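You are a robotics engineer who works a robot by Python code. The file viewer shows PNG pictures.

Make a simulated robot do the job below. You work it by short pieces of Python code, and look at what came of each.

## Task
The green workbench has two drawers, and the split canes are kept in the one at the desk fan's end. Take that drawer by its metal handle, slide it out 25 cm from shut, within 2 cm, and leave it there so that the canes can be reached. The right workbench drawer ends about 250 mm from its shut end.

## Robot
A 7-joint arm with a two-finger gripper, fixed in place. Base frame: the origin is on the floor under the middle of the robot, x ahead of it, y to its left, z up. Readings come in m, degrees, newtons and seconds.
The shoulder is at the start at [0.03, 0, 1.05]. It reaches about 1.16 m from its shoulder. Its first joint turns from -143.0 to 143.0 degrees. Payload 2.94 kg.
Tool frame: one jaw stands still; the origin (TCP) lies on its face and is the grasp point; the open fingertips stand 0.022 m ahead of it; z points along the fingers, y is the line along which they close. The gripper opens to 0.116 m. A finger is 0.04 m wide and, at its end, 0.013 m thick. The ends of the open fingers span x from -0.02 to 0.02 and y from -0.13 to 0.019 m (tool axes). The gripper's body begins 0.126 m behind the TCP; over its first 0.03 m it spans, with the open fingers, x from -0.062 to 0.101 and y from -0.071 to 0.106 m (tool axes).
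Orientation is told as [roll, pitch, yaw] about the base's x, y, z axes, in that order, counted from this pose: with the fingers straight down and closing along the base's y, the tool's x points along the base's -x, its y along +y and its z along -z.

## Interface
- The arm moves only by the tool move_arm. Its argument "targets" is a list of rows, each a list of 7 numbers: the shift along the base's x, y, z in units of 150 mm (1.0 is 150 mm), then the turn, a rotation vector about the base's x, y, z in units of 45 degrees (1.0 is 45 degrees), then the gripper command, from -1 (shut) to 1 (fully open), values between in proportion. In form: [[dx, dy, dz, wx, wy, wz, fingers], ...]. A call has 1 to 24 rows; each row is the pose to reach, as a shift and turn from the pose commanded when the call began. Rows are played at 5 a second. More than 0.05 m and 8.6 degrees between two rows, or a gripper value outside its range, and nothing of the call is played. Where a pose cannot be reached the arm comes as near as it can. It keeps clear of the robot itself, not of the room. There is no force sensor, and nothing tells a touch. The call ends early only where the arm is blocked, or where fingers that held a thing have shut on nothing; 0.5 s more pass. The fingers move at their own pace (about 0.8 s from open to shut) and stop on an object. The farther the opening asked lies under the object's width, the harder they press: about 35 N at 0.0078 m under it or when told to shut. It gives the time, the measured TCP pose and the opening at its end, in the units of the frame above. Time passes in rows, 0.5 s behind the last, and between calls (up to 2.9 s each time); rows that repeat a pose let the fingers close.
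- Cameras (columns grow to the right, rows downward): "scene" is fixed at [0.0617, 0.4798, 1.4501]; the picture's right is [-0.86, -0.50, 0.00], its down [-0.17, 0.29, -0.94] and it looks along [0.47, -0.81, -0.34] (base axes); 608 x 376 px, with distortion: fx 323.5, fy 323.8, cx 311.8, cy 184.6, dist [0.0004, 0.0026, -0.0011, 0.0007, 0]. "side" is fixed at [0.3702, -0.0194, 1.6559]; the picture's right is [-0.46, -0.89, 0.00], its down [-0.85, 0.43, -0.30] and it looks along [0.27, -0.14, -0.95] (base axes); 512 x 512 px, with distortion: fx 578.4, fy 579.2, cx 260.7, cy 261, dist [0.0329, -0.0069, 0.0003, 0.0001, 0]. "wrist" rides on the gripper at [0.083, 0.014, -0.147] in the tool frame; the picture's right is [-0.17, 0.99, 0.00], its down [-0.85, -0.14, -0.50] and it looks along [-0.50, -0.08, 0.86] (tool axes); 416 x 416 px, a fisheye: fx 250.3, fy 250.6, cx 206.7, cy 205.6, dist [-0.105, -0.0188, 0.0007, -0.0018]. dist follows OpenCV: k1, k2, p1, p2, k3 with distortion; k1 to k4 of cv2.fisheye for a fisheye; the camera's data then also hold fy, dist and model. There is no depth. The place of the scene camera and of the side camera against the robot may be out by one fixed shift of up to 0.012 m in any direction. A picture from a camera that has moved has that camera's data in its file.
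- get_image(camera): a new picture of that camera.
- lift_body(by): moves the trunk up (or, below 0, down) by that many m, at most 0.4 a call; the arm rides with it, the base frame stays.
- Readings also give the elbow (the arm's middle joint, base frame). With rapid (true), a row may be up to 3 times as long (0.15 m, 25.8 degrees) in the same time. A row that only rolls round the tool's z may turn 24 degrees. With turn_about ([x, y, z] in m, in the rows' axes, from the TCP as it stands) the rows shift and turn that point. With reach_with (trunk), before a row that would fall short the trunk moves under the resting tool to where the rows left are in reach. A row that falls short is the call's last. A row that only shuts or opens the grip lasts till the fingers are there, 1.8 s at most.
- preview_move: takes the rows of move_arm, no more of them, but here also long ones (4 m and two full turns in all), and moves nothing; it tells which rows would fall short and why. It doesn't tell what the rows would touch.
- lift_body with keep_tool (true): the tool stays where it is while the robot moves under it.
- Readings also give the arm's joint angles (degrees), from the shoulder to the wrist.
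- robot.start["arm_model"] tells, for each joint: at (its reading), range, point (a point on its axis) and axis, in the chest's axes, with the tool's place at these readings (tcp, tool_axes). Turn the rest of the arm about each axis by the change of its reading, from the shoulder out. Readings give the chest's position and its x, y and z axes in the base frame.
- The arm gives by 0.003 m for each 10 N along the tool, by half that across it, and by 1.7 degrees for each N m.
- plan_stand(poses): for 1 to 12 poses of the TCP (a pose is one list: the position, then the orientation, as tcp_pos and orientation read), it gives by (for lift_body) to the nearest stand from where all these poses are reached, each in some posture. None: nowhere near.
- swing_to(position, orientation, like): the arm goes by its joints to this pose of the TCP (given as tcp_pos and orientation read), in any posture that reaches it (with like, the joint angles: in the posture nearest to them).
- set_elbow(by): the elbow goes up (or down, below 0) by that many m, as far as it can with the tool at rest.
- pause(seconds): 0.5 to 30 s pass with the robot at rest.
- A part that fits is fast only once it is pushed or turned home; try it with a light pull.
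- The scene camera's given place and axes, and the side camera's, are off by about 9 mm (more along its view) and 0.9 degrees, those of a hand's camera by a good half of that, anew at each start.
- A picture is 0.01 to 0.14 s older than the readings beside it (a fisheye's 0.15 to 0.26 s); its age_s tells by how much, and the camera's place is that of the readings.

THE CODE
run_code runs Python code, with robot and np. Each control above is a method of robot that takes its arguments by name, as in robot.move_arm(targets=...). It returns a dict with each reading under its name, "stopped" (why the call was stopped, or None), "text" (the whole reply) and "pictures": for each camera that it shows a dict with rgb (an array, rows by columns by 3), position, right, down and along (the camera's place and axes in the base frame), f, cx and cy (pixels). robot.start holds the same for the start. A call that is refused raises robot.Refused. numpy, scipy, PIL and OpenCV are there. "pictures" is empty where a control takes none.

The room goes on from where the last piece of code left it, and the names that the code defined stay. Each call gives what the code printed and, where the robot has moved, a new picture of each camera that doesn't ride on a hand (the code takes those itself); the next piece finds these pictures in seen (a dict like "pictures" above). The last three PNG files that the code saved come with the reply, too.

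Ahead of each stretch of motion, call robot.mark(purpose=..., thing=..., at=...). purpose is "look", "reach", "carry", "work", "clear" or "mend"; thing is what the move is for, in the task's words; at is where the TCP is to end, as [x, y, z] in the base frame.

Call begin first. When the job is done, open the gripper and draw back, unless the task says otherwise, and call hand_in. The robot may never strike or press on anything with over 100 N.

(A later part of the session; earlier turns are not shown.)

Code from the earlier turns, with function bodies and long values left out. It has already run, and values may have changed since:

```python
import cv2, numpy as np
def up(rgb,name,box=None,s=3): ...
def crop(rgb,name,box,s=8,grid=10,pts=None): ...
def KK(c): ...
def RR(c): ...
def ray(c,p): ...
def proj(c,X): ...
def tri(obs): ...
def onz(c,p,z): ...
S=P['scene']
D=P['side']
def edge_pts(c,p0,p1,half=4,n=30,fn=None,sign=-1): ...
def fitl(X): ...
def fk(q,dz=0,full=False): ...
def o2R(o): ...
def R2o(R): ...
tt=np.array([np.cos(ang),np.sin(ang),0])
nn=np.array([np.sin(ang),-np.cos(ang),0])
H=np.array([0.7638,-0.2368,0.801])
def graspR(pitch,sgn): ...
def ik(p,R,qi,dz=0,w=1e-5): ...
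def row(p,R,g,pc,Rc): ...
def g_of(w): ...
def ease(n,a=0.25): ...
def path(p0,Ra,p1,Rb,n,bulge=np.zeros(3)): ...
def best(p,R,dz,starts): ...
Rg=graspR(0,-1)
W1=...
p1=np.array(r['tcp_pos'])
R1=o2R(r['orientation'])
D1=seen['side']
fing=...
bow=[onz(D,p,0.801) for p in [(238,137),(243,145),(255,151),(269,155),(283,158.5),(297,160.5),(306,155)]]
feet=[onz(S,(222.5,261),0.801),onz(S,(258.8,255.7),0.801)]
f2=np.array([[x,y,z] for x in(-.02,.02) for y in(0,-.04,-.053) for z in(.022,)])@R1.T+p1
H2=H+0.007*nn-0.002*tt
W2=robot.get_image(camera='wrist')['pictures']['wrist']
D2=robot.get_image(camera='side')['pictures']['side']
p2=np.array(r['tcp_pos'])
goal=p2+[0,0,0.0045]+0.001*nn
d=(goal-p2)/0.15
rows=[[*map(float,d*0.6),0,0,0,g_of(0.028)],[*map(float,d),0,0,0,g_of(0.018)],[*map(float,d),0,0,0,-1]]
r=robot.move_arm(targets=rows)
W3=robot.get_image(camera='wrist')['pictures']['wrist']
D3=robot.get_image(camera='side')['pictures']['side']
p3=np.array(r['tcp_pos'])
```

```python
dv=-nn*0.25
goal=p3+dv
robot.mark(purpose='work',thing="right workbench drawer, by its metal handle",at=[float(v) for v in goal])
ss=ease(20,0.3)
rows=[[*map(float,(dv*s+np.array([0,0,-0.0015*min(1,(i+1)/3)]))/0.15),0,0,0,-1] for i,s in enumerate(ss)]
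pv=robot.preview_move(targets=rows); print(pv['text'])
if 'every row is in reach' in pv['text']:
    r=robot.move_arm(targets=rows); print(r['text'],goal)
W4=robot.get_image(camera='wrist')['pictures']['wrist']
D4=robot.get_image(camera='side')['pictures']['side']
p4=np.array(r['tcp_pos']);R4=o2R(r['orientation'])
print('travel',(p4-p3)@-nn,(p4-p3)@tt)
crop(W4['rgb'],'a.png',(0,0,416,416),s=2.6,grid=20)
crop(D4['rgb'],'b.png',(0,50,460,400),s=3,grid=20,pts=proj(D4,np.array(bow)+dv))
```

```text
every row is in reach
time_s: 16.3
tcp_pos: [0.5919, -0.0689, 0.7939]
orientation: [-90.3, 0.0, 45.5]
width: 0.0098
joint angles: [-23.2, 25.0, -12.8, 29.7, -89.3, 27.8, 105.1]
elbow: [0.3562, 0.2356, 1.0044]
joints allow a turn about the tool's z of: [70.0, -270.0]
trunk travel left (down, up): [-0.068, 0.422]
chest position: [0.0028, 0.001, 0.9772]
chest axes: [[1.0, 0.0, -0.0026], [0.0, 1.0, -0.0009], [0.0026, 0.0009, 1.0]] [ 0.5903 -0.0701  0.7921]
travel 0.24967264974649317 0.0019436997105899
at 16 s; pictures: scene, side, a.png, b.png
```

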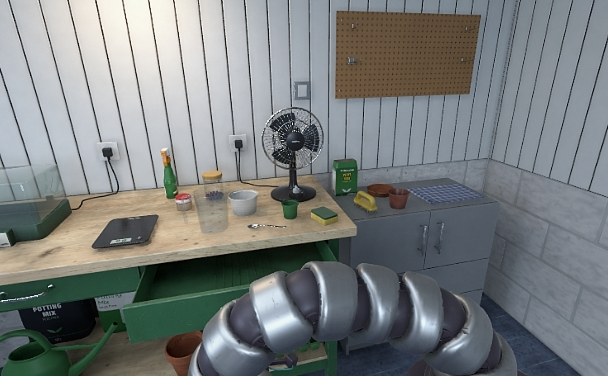

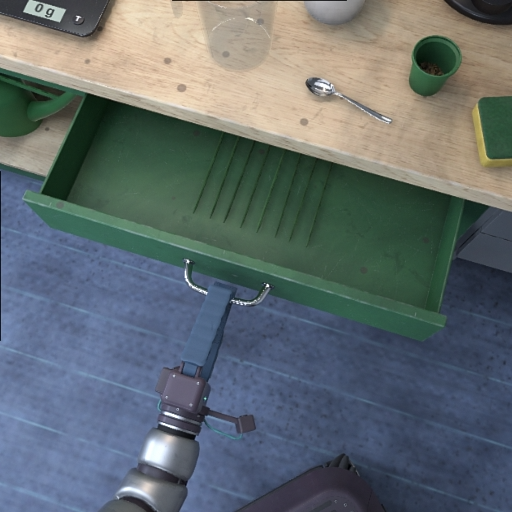

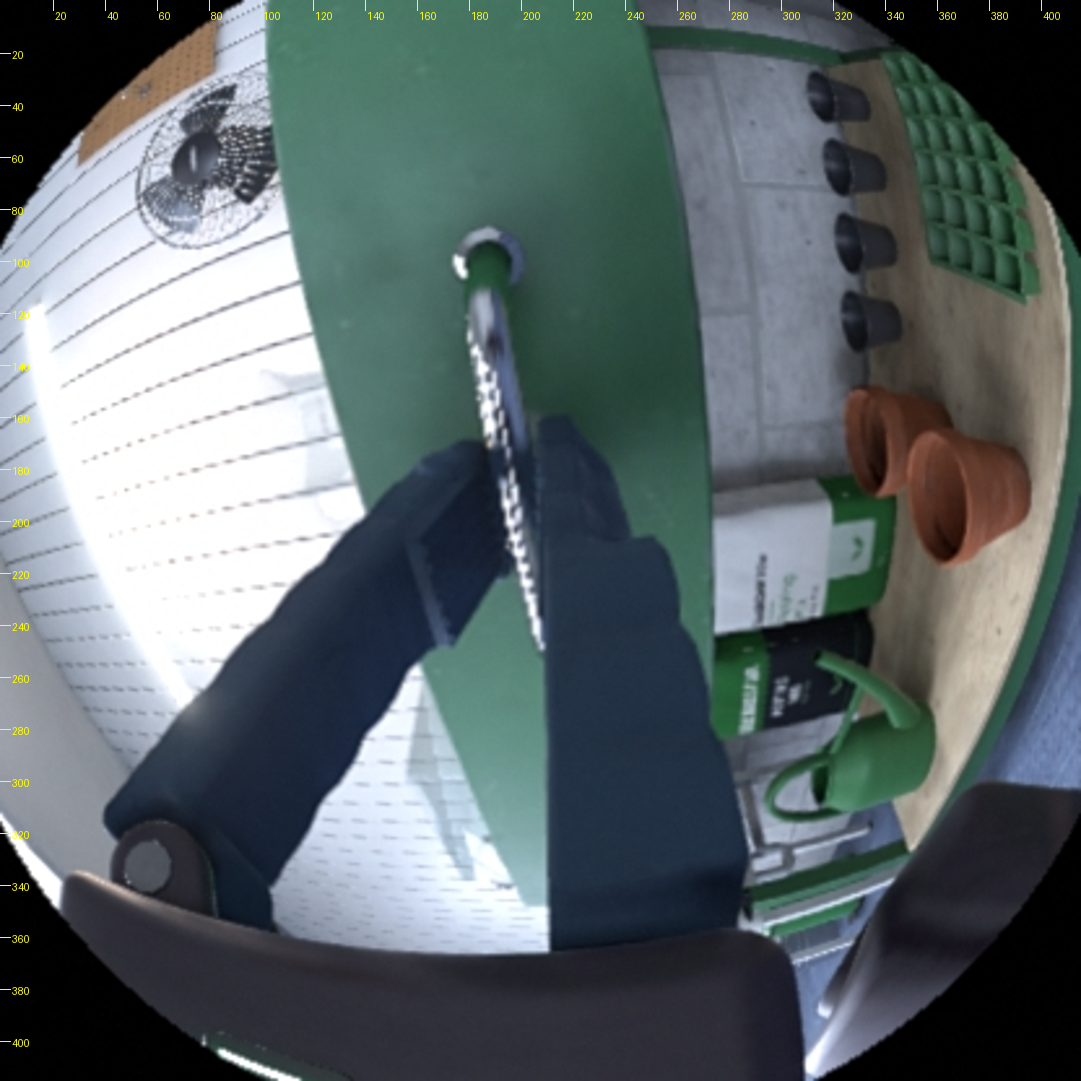

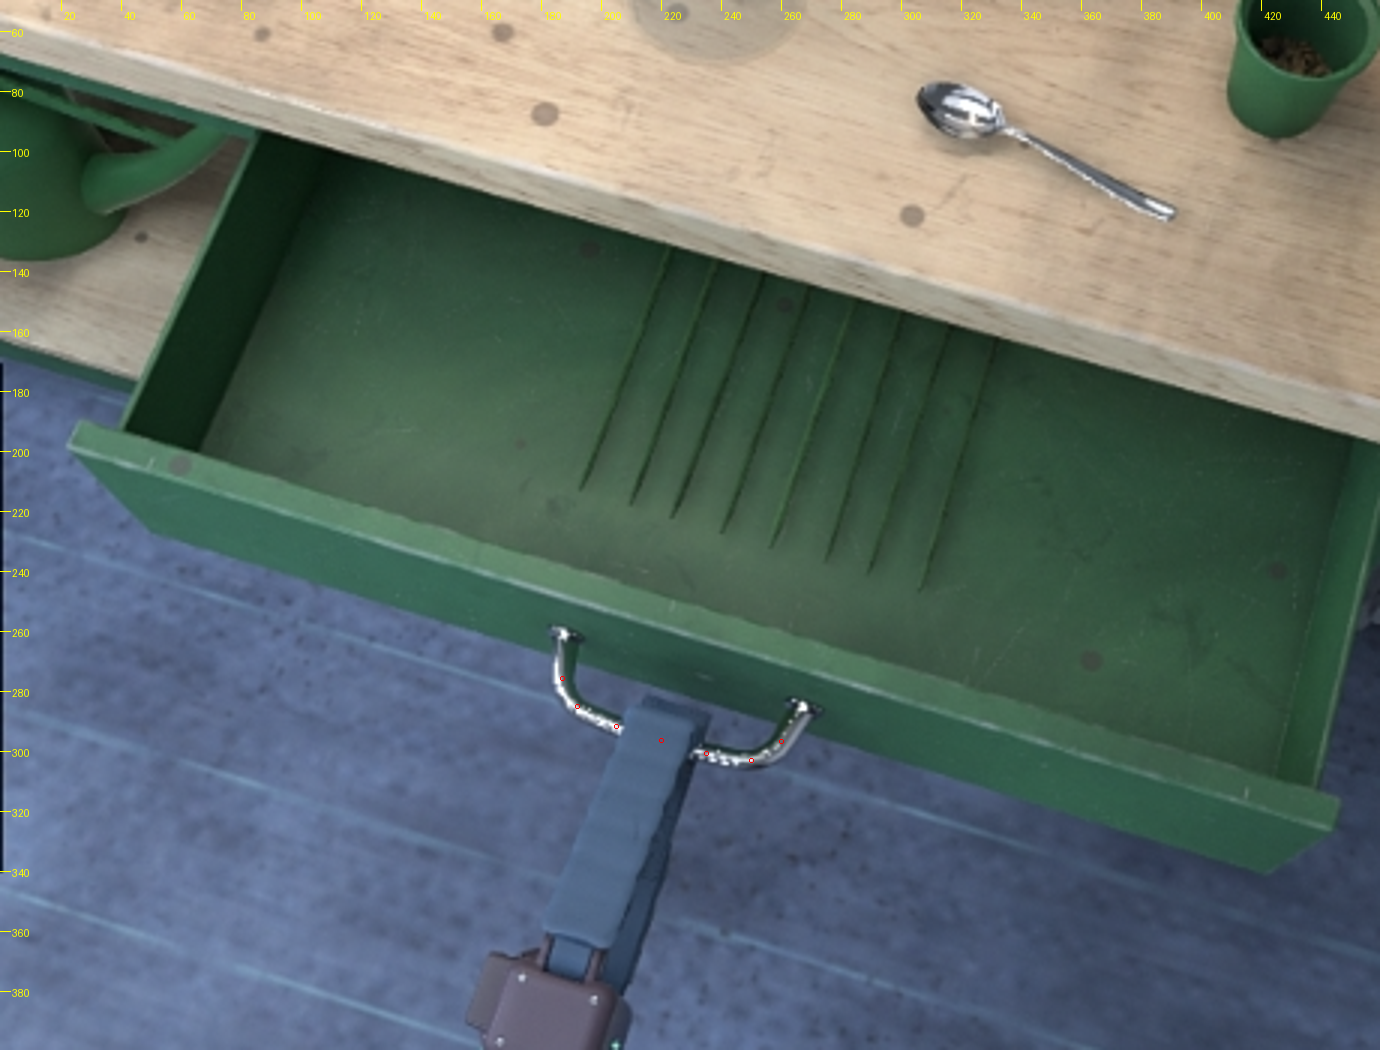

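```python
drop=np.array([0,0,-0.008]);back=-nn*0.11
goal=p4+drop+back
robot.mark(purpose='clear',thing="metal handle of the right workbench drawer",at=[float(v) for v in goal])
rows=[[0,0,0,0,0,0,g_of(0.04)],[*map(float,(drop*0.75-nn*0.001)/0.15),0,0,0,g_of(0.06)]]
for i,s in enumerate(ease(7,0.3)):
    rows.append([*map(float,(drop+back*s)/0.15),0,0,0,min(1.0,g_of(0.08+0.02*i))])
pv=robot.preview_move(targets=rows); print(pv['text'])
if 'every row is in reach' in pv['text']:
    r=robot.move_arm(targets=rows); print(r['text'],goal)
W5=robot.get_image(camera='wrist')['pictures']['wrist']
D5=robot.get_image(camera='side')['pictures']['side']
S5=robot.get_image(camera='scene')['pictures']['scene']
crop(W5['rgb'],'a.png',(0,0,416,416),s=2,grid=20)
crop(D5['rgb'],'b.png',(140,230,320,380),s=6,grid=10,pts=proj(D5,np.array(bow)+dv))
up(S5['rgb'],'c.png',s=2.2)
```

```text
every row is in reach
time_s: 18.8
tcp_pos: [0.5131, 0.0085, 0.7847]
orientation: [-90.0, 0.2, 45.7]
width: 0.1158
joint angles: [-42.0, 25.5, -10.6, 30.1, -74.9, 26.8, 105.5]
elbow: [0.2795, 0.3203, 0.9907]
joints allow a turn about the tool's z of: [80.0, -270.0]
trunk travel left (down, up): [-0.068, 0.422]
chest position: [0.0016, 0.0006, 0.9773]
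chest axes: [[1.0, 0.0, -0.0014], [0.0, 1.0, -0.0013], [0.0014, 0.0013, 1.0]] [0.5137 0.0085 0.7859]
at 19 s; pictures: scene, side, a.png, b.png, c.png
```

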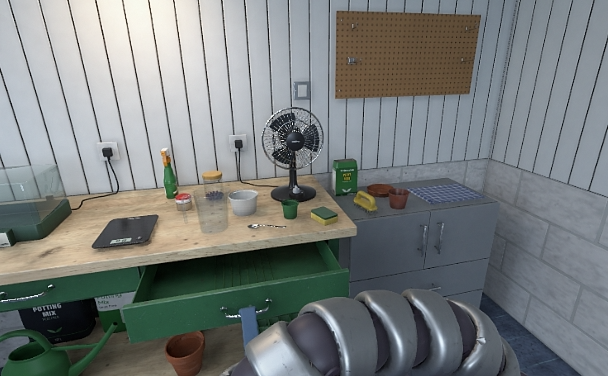

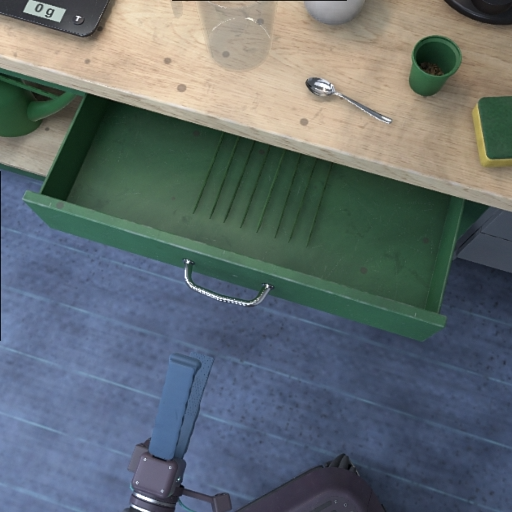

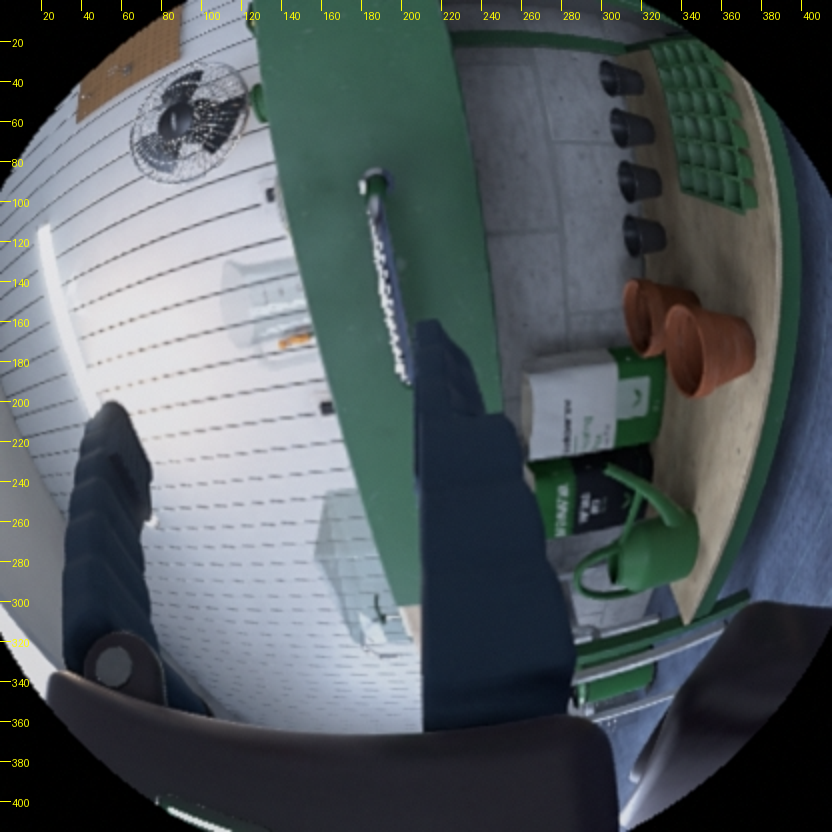

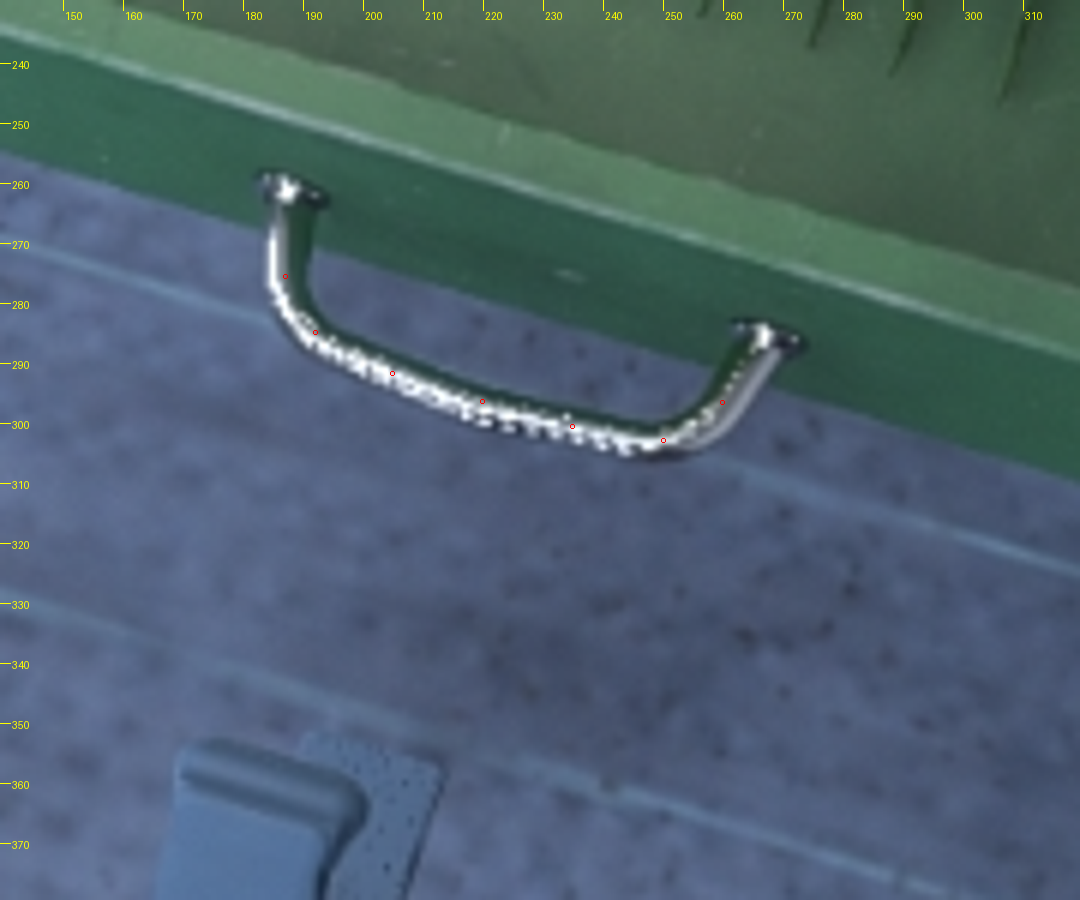

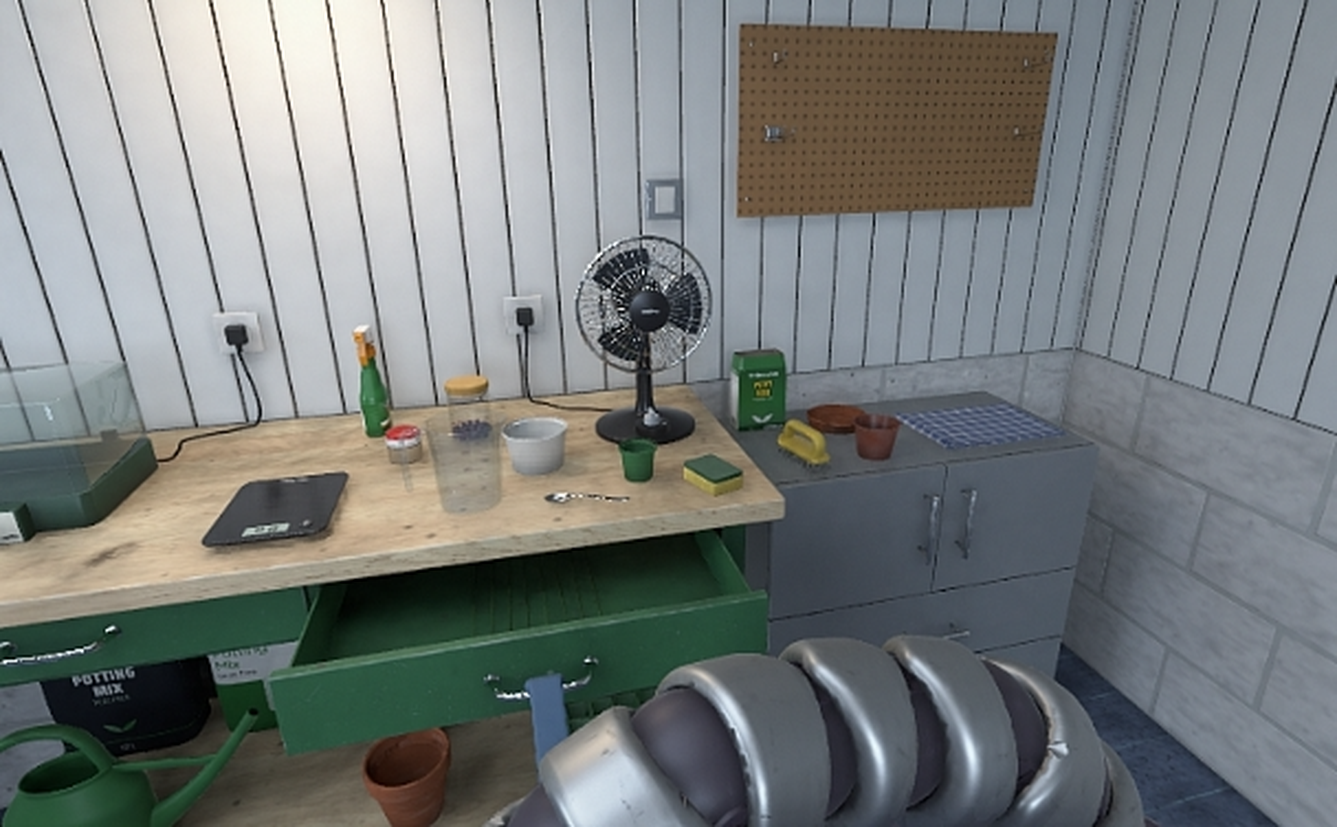

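Request:
hand_in()

```text
Handed in.
```

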